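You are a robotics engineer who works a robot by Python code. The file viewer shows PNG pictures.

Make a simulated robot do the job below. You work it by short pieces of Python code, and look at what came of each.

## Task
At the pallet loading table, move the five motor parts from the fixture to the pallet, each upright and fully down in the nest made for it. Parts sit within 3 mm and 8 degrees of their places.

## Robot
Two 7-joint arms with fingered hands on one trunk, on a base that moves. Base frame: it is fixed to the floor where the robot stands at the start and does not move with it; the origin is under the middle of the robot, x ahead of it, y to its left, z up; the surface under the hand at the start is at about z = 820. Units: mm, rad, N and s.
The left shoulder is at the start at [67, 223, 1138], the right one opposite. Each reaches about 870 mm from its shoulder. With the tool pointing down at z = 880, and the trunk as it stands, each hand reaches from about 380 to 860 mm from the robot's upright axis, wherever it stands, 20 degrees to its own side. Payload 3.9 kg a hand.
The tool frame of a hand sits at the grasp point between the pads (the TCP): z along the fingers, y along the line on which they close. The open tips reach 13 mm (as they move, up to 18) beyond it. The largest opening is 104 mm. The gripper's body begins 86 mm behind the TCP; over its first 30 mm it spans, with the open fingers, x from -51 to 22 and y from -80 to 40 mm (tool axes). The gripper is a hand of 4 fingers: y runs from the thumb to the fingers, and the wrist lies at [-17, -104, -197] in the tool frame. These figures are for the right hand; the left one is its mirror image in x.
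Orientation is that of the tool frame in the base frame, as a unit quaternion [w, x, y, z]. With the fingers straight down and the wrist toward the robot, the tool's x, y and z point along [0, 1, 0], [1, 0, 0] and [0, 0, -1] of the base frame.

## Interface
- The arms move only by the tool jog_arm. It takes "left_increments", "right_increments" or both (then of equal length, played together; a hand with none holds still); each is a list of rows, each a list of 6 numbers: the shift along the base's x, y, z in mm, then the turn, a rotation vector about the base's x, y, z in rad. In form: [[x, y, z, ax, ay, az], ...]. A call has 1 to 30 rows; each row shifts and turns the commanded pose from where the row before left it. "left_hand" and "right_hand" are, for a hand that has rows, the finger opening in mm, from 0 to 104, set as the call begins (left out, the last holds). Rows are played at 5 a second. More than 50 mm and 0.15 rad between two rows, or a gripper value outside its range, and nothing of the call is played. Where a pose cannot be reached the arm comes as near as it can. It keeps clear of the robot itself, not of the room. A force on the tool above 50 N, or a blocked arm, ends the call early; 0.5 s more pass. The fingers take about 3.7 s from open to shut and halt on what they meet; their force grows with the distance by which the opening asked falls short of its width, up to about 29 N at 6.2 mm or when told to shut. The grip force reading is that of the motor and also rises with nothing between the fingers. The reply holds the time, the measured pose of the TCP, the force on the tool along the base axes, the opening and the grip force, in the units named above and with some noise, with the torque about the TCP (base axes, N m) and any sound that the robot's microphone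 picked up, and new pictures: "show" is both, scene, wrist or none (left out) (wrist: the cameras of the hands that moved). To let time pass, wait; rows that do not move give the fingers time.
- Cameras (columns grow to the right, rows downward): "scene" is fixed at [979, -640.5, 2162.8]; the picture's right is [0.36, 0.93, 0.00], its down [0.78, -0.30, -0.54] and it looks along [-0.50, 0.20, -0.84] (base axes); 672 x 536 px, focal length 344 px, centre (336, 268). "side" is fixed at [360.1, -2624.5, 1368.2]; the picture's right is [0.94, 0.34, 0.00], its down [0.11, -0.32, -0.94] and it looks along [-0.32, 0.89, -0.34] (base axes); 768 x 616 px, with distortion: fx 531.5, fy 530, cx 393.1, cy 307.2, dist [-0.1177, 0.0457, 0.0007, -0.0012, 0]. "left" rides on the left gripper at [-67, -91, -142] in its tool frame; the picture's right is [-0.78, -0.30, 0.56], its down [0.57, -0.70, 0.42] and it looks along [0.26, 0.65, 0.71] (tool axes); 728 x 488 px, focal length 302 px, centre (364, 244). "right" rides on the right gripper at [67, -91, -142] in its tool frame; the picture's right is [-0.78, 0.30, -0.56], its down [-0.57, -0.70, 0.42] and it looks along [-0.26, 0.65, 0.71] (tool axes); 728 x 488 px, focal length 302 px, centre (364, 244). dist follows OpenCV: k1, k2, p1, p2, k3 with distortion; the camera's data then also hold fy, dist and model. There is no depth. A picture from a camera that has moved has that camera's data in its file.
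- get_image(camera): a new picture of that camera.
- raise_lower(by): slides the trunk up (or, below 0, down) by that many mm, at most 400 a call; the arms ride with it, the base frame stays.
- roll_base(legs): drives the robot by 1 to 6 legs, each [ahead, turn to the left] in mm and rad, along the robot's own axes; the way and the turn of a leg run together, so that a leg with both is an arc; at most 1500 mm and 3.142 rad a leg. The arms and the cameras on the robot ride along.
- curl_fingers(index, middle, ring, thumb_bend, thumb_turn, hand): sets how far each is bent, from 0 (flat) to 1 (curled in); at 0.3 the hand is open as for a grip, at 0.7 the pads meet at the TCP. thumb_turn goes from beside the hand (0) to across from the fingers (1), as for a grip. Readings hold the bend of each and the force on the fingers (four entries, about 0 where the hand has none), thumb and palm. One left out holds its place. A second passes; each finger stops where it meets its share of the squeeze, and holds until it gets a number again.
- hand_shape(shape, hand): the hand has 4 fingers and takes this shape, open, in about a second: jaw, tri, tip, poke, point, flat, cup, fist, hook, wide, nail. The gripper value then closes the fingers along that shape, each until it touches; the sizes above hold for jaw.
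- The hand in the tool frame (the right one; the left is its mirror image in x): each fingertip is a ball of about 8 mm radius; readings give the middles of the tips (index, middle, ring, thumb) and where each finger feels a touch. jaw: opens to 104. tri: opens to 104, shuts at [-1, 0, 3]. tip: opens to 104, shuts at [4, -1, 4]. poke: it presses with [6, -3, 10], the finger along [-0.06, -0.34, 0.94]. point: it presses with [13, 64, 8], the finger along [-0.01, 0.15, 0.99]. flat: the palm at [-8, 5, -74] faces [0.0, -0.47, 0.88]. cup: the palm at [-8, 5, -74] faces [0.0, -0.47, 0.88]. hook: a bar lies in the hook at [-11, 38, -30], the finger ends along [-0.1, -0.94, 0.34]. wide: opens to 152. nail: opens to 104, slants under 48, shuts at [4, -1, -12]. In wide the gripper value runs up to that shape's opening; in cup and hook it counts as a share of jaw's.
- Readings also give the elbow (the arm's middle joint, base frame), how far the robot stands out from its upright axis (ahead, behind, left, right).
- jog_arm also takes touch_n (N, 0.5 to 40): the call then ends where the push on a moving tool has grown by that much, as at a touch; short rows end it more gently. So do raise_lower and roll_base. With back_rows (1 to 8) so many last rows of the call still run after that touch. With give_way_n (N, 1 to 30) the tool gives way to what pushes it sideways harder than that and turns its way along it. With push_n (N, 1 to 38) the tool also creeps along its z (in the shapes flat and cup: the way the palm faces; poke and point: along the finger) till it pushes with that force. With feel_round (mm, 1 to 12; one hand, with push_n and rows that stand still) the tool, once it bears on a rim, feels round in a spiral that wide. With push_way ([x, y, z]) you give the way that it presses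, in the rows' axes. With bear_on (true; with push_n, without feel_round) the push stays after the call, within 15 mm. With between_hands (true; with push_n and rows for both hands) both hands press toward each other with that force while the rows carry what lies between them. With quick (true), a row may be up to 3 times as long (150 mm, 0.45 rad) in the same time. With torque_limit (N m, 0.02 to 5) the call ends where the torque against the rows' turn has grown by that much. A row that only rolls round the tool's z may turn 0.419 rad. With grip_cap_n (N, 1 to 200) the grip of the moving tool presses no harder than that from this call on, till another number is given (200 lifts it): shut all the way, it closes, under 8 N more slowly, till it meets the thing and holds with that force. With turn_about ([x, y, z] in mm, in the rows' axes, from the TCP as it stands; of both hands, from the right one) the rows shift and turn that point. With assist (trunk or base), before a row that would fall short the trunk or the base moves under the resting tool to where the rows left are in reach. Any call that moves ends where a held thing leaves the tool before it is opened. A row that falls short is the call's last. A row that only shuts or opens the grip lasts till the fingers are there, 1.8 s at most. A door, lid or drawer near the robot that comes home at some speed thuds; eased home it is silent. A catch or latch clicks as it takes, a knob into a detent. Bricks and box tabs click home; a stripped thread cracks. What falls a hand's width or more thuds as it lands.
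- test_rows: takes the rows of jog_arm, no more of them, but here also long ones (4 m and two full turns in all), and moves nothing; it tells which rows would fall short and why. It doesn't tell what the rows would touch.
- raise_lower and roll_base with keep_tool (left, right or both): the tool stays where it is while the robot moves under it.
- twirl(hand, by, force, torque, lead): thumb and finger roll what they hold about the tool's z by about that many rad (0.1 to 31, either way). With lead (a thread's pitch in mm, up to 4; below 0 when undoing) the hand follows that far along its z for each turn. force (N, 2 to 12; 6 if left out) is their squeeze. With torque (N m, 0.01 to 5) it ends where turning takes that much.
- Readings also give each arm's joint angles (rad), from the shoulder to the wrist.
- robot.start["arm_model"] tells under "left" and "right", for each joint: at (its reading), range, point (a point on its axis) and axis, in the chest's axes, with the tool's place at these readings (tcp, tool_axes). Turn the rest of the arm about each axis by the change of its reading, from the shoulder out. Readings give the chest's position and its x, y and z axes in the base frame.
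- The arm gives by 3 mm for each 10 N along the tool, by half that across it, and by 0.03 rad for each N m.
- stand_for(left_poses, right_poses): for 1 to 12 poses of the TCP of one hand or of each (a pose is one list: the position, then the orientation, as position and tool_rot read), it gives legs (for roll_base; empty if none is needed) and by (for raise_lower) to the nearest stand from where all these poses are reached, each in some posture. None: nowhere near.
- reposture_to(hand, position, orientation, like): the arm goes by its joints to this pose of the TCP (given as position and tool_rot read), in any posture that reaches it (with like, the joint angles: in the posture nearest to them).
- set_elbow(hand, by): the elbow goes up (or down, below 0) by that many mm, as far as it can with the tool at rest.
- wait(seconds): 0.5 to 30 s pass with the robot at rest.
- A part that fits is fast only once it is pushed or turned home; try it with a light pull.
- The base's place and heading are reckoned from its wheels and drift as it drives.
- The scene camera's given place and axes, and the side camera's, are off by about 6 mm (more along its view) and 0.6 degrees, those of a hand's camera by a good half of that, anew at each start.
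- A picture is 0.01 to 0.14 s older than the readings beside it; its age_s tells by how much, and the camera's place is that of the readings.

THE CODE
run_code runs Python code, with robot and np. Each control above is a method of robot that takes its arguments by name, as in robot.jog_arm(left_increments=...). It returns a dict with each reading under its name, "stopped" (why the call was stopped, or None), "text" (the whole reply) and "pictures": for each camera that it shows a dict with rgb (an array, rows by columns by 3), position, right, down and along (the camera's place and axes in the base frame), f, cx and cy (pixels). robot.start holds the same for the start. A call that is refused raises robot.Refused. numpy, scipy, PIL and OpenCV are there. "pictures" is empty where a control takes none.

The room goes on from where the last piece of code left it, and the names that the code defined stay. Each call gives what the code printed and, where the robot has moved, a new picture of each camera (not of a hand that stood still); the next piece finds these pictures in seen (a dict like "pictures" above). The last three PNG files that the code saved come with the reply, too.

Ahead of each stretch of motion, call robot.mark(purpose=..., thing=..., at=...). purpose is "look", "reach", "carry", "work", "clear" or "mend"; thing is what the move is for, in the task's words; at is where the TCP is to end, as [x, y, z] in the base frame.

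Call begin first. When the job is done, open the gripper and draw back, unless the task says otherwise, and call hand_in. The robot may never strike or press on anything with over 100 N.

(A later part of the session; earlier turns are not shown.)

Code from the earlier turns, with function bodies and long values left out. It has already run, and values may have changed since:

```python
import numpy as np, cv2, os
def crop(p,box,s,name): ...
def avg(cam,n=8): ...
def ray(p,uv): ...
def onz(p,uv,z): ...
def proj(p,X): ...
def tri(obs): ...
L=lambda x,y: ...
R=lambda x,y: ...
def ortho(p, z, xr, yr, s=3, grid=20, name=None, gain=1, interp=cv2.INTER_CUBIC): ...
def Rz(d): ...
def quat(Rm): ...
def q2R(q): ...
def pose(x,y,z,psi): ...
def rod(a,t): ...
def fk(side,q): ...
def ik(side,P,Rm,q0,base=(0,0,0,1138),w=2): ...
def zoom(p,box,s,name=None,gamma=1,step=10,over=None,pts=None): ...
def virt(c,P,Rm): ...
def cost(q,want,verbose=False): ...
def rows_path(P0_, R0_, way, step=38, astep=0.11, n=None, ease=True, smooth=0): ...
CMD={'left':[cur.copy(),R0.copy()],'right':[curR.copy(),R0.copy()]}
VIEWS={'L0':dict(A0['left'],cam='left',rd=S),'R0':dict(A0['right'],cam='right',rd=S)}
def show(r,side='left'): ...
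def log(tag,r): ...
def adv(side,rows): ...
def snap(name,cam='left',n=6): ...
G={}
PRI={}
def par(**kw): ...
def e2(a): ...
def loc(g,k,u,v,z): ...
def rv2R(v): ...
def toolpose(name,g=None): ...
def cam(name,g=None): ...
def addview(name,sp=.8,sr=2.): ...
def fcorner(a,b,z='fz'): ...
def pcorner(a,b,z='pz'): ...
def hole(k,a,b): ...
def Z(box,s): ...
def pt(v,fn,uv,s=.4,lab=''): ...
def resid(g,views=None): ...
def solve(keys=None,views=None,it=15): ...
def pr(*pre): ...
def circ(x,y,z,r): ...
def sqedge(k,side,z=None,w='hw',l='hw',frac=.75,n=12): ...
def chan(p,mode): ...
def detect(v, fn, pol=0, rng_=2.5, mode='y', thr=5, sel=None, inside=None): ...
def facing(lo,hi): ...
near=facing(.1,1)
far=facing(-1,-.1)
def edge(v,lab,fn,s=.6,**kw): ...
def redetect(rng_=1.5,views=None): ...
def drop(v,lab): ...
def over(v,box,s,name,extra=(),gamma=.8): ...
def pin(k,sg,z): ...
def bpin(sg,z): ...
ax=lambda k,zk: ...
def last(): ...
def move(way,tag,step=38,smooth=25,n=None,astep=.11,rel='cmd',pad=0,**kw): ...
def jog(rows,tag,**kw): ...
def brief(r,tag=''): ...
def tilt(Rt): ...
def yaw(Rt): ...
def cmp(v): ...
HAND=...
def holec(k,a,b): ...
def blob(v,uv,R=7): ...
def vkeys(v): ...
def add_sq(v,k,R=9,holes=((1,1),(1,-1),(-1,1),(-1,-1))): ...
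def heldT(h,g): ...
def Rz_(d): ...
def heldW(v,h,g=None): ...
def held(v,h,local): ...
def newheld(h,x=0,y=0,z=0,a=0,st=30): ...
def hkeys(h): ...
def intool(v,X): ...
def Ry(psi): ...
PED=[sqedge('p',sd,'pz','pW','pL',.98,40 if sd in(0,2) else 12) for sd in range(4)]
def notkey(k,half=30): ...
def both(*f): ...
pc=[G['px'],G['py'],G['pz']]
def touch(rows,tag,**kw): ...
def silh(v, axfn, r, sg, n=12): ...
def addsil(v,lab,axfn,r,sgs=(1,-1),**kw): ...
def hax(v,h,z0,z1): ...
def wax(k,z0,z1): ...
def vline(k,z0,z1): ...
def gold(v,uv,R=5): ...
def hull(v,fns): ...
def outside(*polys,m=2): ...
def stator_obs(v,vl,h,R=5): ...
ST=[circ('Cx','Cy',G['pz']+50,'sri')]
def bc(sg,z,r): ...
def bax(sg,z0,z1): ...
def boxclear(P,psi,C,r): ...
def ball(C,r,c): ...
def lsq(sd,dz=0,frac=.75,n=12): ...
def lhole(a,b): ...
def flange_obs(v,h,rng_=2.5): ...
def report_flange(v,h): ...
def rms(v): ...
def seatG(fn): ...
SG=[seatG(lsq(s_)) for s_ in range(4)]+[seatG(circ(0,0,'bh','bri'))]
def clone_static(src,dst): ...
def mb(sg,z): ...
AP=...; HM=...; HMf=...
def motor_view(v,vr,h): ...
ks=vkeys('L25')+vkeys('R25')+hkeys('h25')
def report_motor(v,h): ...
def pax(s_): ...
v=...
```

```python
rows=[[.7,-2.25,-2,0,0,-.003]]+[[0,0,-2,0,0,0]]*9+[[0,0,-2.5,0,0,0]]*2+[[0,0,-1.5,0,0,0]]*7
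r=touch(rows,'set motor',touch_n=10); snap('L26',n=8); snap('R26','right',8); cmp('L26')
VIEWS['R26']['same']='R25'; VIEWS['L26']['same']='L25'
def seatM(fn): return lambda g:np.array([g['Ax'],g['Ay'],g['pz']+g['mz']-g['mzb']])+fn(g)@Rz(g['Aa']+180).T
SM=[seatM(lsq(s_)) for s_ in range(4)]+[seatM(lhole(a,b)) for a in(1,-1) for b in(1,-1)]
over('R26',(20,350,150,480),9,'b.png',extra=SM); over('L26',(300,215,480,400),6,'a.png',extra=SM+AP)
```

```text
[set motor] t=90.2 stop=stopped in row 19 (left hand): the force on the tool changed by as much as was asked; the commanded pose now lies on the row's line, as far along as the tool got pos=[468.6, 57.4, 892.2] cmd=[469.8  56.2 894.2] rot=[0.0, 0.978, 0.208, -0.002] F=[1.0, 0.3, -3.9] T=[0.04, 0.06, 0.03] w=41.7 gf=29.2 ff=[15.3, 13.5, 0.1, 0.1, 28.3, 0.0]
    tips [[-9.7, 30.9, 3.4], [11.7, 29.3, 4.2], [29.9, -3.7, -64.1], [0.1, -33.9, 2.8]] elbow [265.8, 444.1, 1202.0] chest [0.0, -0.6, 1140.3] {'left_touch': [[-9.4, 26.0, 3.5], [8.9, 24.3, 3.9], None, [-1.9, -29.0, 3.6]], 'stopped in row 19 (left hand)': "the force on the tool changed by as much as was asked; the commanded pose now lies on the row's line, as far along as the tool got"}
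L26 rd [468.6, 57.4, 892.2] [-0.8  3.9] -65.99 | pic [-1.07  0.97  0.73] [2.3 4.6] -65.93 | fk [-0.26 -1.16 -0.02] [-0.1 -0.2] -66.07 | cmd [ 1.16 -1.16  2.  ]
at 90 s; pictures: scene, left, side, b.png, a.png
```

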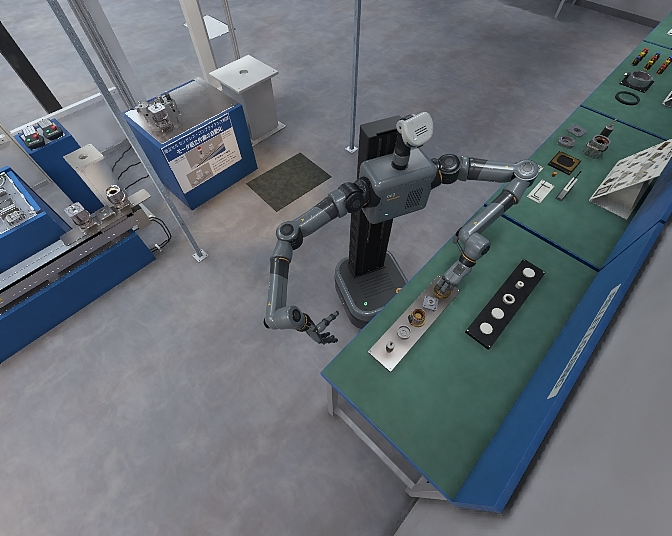

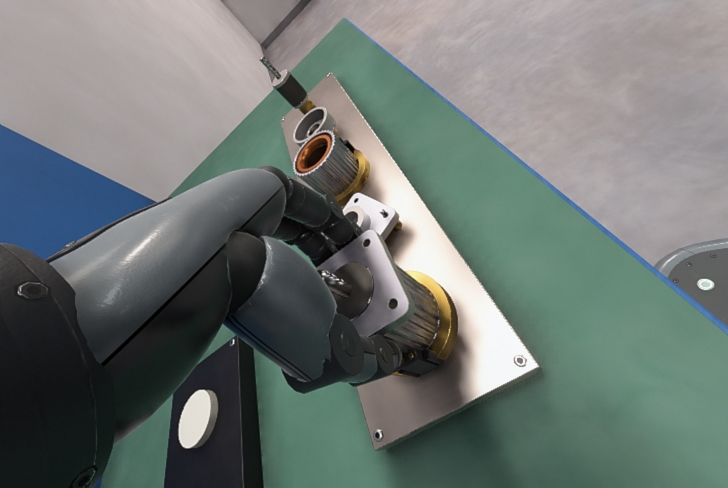

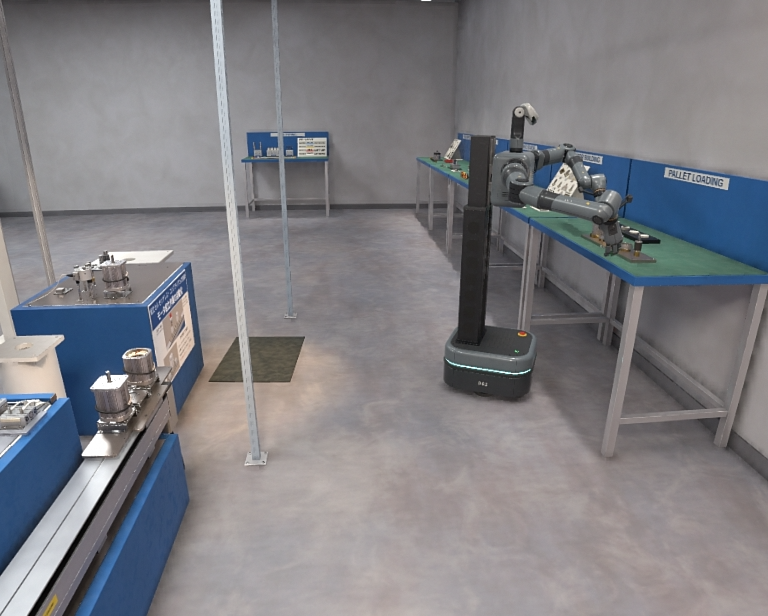

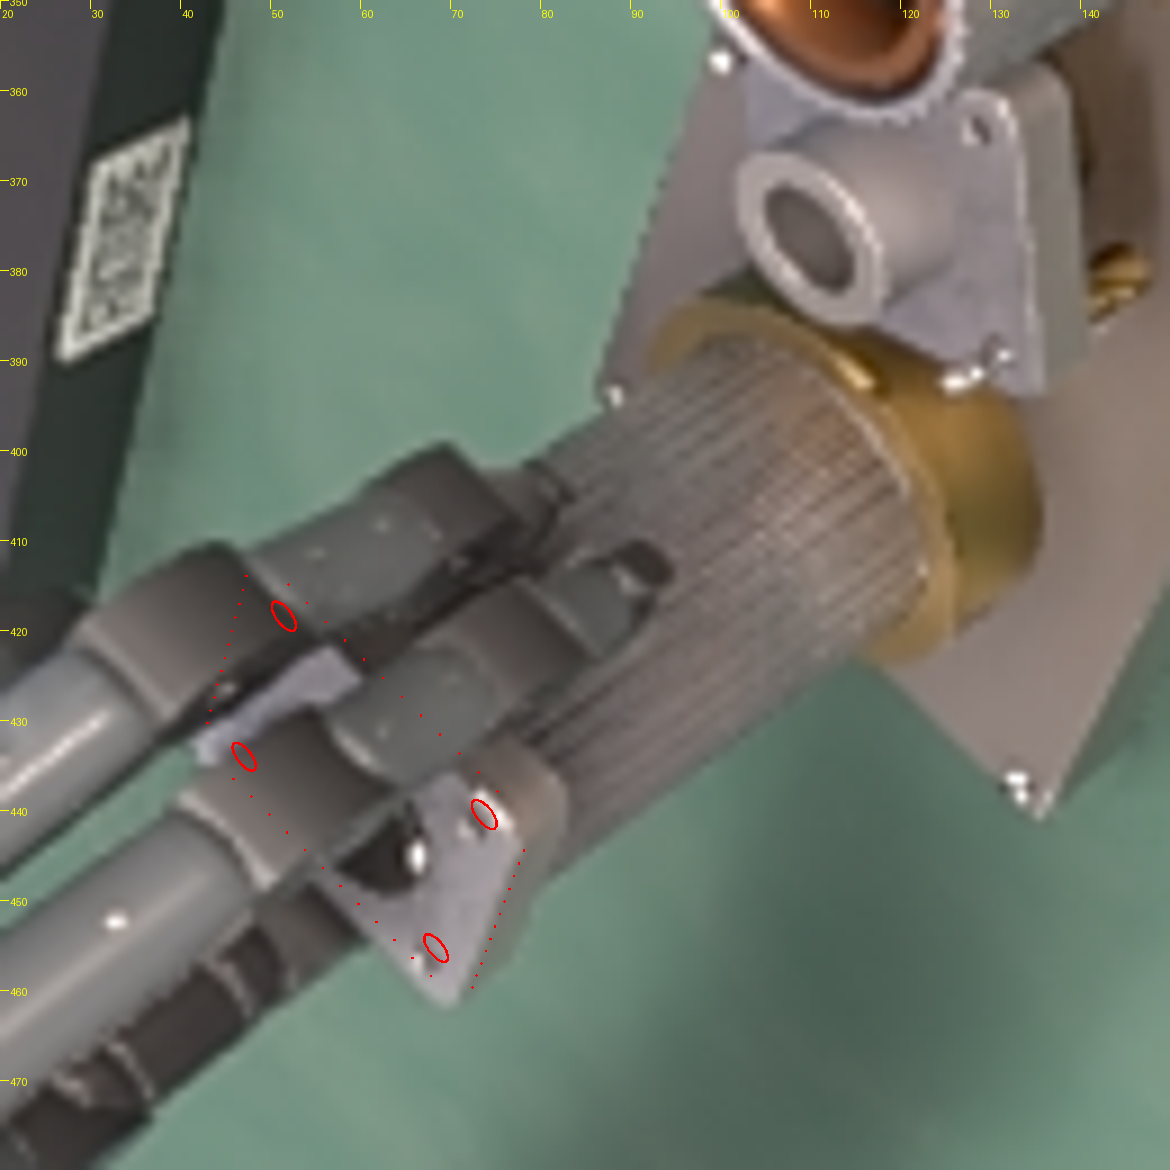

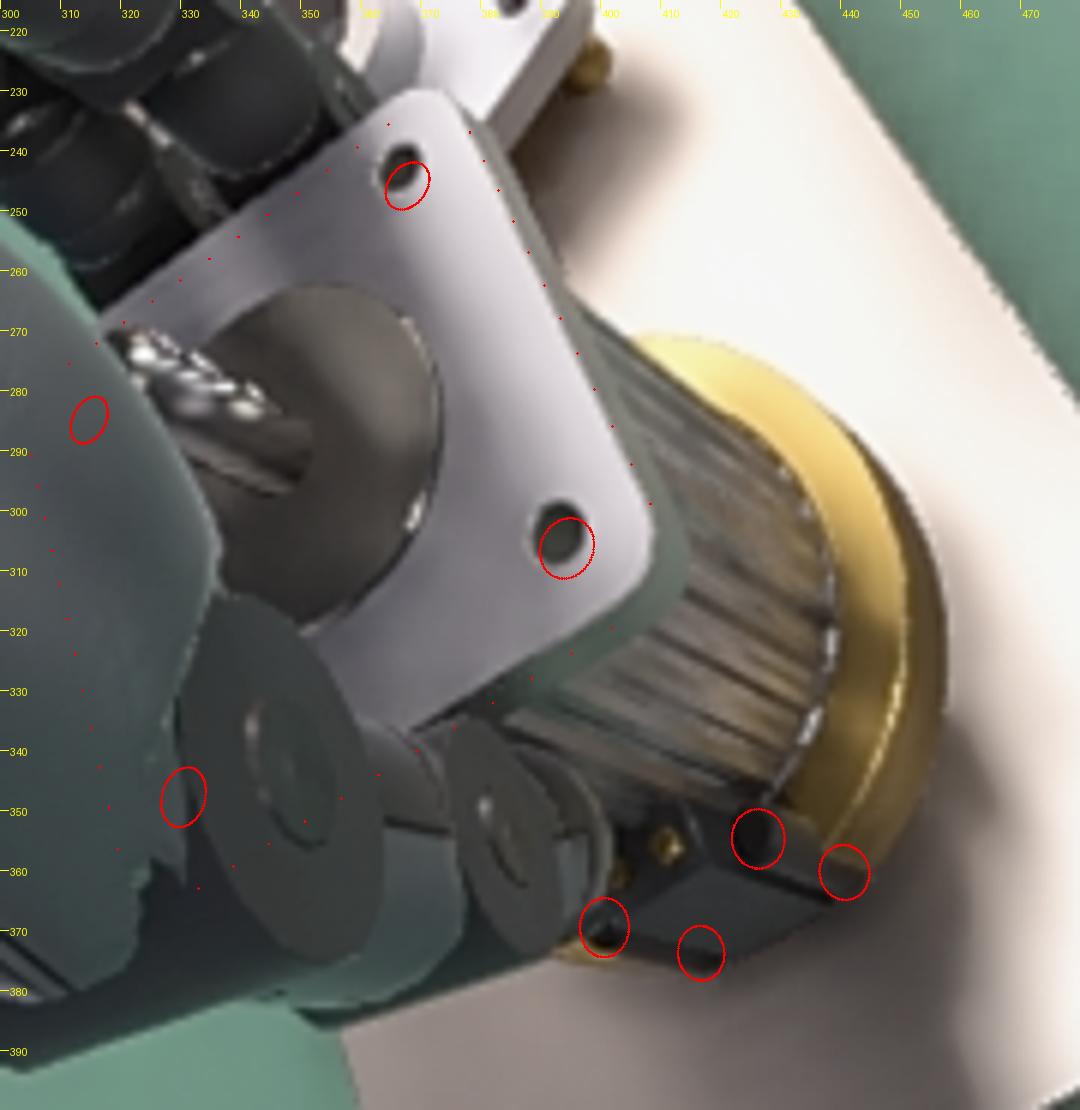

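```python
c=CMD['left'][0].copy(); Rc=CMD['left'][1].copy(); end=np.array([440,190,1010.])
rows=[[0]*6]*4+[[0,0,6,0,0,0],[0,0,14,0,0,0]]+rows_path(c+[0,0,20],Rc,[(c+[0,0,82],Rc),(end,Rc)],step=30,smooth=16)
print((c+np.cumsum(np.array(rows)[:,:3],0)).round().tolist())
t=robot.test_rows(left_increments=rows)['text']; print(t)
if not t.startswith('every row'):
    end=np.array([500,210,1000.]); rows=[[0]*6]*4+[[0,0,6,0,0,0],[0,0,14,0,0,0]]+rows_path(c+[0,0,20],Rc,[(c+[0,0,82],Rc),(end,Rc)],step=30,smooth=16)
    t=robot.test_rows(left_increments=rows)['text']; print(t)
if t.startswith('every row'):
    robot.mark(purpose='clear',thing='motor part: assembled motor',at=end.tolist())
    r=jog(rows,'release motor',left_hand=84); snap('L27',n=8); snap('R27','right',8); snap('S27','scene',8); snap('D27','side',8)
    clone_static('R25','R27')
    def seatM(fn): return lambda g:np.array([g['Ax'],g['Ay'],g['pz']+g['mz']-g['fz']-8])+fn(g)@Rz(g['Aa']+180).T
    SM=[seatM(lsq(s_)) for s_ in range(4)]+[seatM(lhole(a,b)) for a in(1,-1) for b in(1,-1)]
    ALL=SM+SG+ST+[circ('Dcx','Dcy','Dcz','cr'),circ('Ex','Ey',lambda g:g['Ez']+41.4,'rr')]
    zoom(cam('R27'),(30,190,220,475),4.5,'a.png',.8,over=[f(G) for f in ALL]); zoom(VIEWS['S27'],(360,250,560,380),6,'b.png')
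    uv=proj(cam('L27'),np.concatenate([f(G) for f in ALL+PED])); lo=np.maximum(uv.min(0)-20,0).astype(int); hi=np.minimum(uv.max(0)+15,[728,488]).astype(int)
    zoom(VIEWS['L27'],(int(lo[0]),int(lo[1]),int(hi[0]),int(hi[1])),5,'c.png',.8)
```

```text
[[470.0, 56.0, 894.0], [470.0, 56.0, 894.0], [470.0, 56.0, 894.0], [470.0, 56.0, 894.0], [470.0, 56.0, 900.0], [470.0, 56.0, 914.0], [470.0, 56.0, 924.0], [470.0, 56.0, 945.0], [469.0, 59.0, 972.0], [464.0, 81.0, 982.0], [458.0, 107.0, 989.0], [453.0, 133.0, 996.0], [446.0, 161.0, 1003.0], [442.0, 181.0, 1008.0], [440.0, 190.0, 1010.0]]
every row is in reach
left fingertips at the last pose, as now bent (base frame): [[442.0, 159.0, 1003.0], [460.0, 170.0, 1003.0], [464.0, 208.0, 1072.0], [425.0, 223.0, 1004.0]]
[release motor] t=94.7 stop=None pos=[439.4, 191.4, 1007.5] cmd=[ 440.  190. 1010.] rot=[0.001, 0.978, 0.208, -0.001] F=[-0.9, 0.1, -0.4] T=[-0.02, 0.03, 0.03] w=84.6 gf=0.1 ff=[0.0, 0.1, 0.0, 0.0, 0.0, 0.0]
    tips [[-11.0, 49.6, 4.8], [10.3, 50.8, 4.0], [30.2, -7.2, -54.1], [-0.4, -50.4, 2.8]] elbow [122.9, 494.1, 1247.4] chest [-0.2, -0.5, 1140.4] {}
at 95 s; pictures: scene, left, side, a.png, b.png, c.png
```

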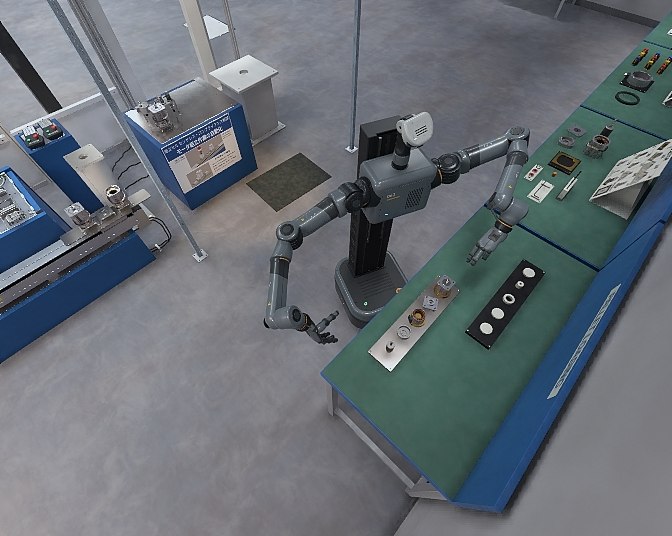

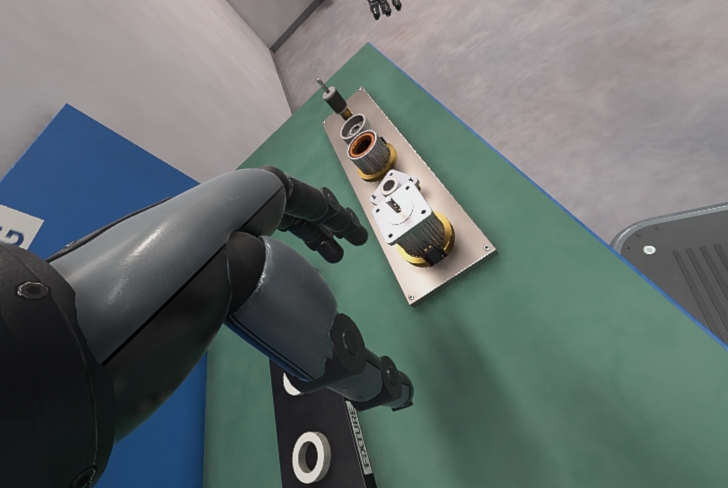

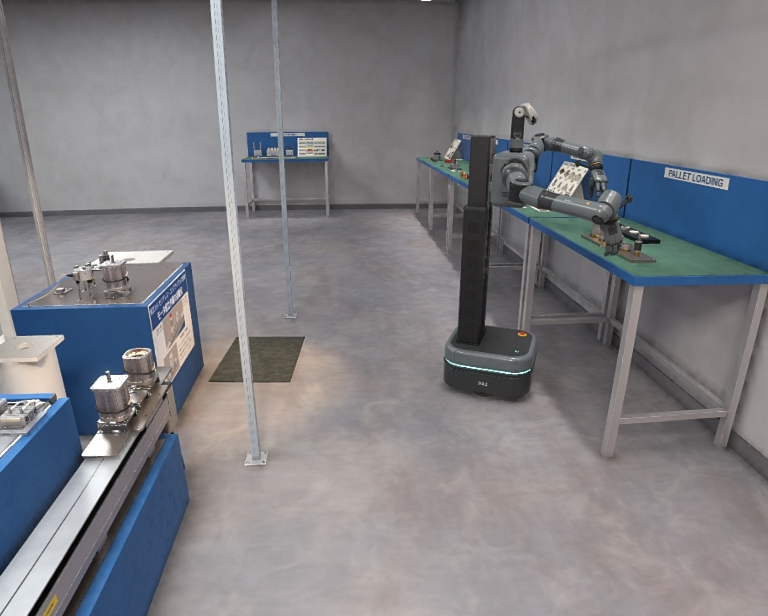

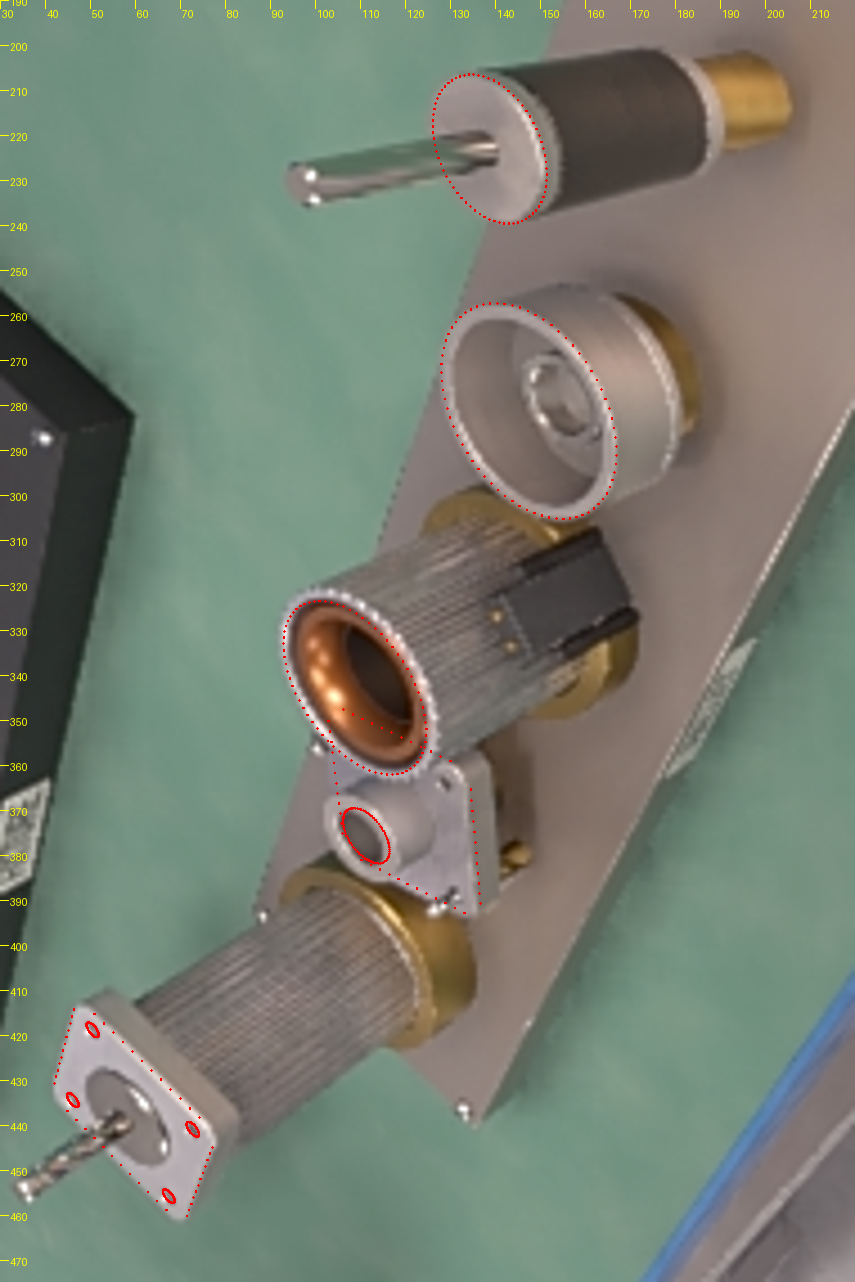

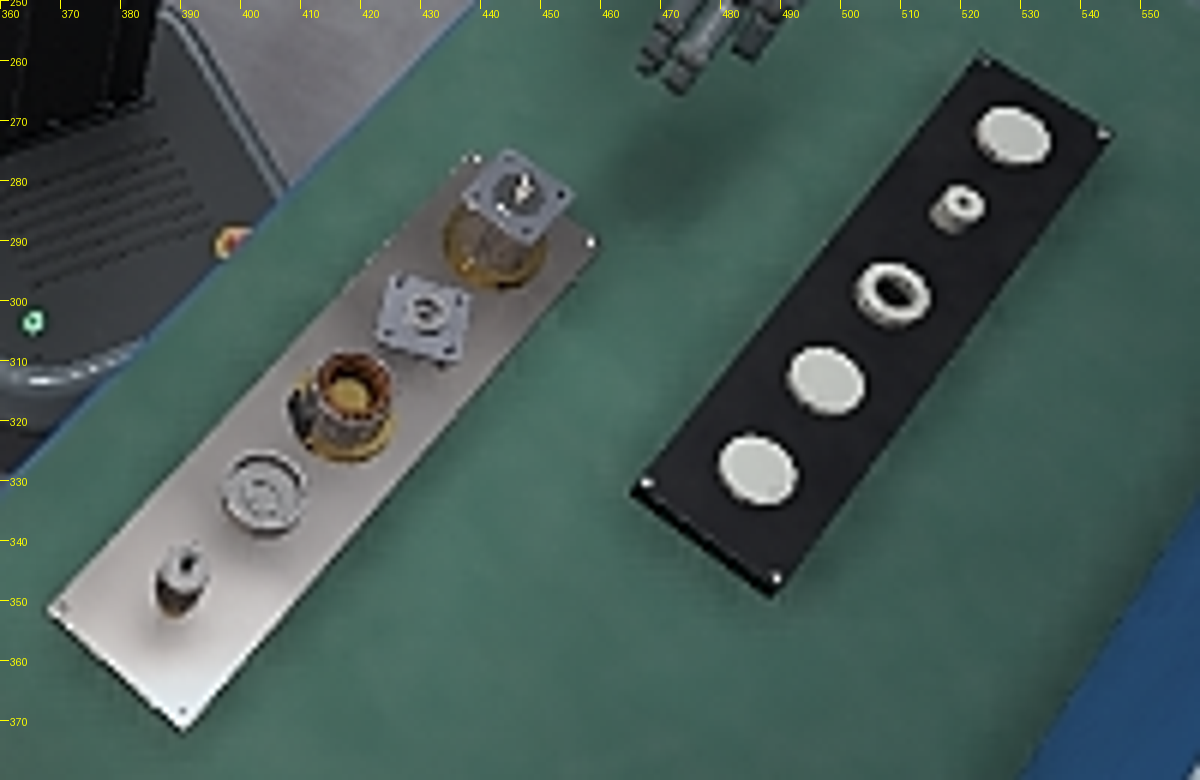

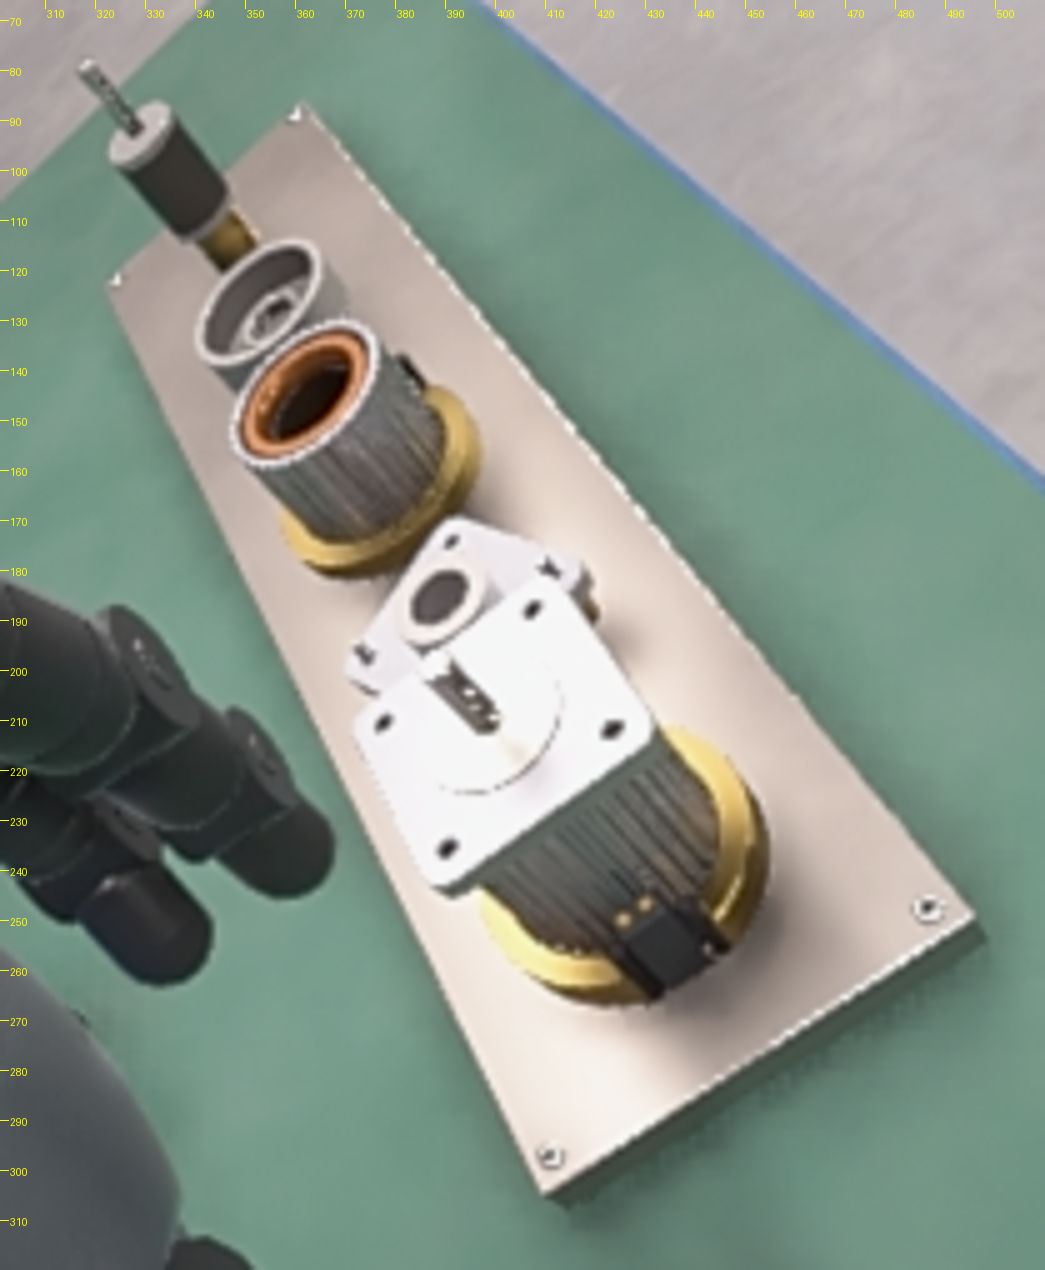

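```python
v='L27'; addview(v,1.5); VIEWS[v]['mask']=[HAND]
edge(v,'pe0',PED[0],pol=1,mode='rg',inside=pc,thr=8); edge(v,'pe2',PED[2],pol=1,inside=pc,thr=8); edge(v,'pe1',PED[1],pol=1,inside=pc,thr=8); edge(v,'pstat',circ('Sx','Sy','Sz','sri'),pol=-1,mode='b')
solve(vkeys(v),[v]); redetect(views=[v]); solve(vkeys(v),[v])
par(Mx=G['Ax'],My=G['Ay'],Mz=908.3,Ma=G['Aa']+180,Fx=G['Bx'],Fy=G['By'],Fz=853.2,Fa=G['Ba']+45,padz=847.4,padr=25,Qx=G['Ex'],Qy=G['Ey'],Qz=897)
for vv in ['L27','R27']:
    for sd in range(4): edge(vv,f'Me{sd}',sqedge('M',sd),pol=1,mode='b',inside=[G['Mx'],G['My'],G['Mz']],rng_=1.5,thr=12)
    edge(vv,'Fbi',circ('Fx','Fy',lambda g:g['Fz']+g['bh'],'bri'),pol=-1,rng_=1.5); edge(vv,'Qt',circ('Qx','Qy','Qz','rr'),pol=1,mode='rg',sel=far,rng_=1.5)
edge('L14','Qt',circ('Qx','Qy','Qz','rr'),pol=1,rng_=2)
edge('L23','pad',circ('gx','gy','padz','padr'),pol=1,sel=far,rng_=3); edge('L19','pad',circ('gx','gy','padz','padr'),pol=1,rng_=2)
solve(['Mx','My','Mz','Ma','Fx','Fy','Fz','padz','padr','Qx','Qy','Qz'],['L27','R27','L23','L19','L14'])
print('fixture pad height',round(G['padz']-G['fz'],1))
for n,k,N_,exp in [('motor','M','A',G['pz']+G['mz']-G['padz']),('flange','F','B',G['Bz']+G['gz']-G['padz']),('stator','S','C',G['pz']+G['sz']-G['padz']),('cap','Dc','D',G['Dz']+G['cz']-G['kz']),('rotor','Q','E',G['Ez']+G['rz']-G['rzb'])]:
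    print(n,'dx,dy,dz',round(G[k+'x']-G[N_+'x'],1),round(G[k+'y']-G[N_+'y'],1),round(G[k+'z']-exp,1))
```

```text
fixture pad height 8.1
motor dx,dy,dz -0.4 -0.6 0.3
flange dx,dy,dz 0.2 -0.9 0.9
stator dx,dy,dz 0.1 -0.1 1.1
cap dx,dy,dz -0.4 -0.6 0.6
rotor dx,dy,dz 0.2 -0.1 1.1
at 95 s; pictures: none, as the robot has not moved
```

Request:
hand_in()

```text
Handed in.
```

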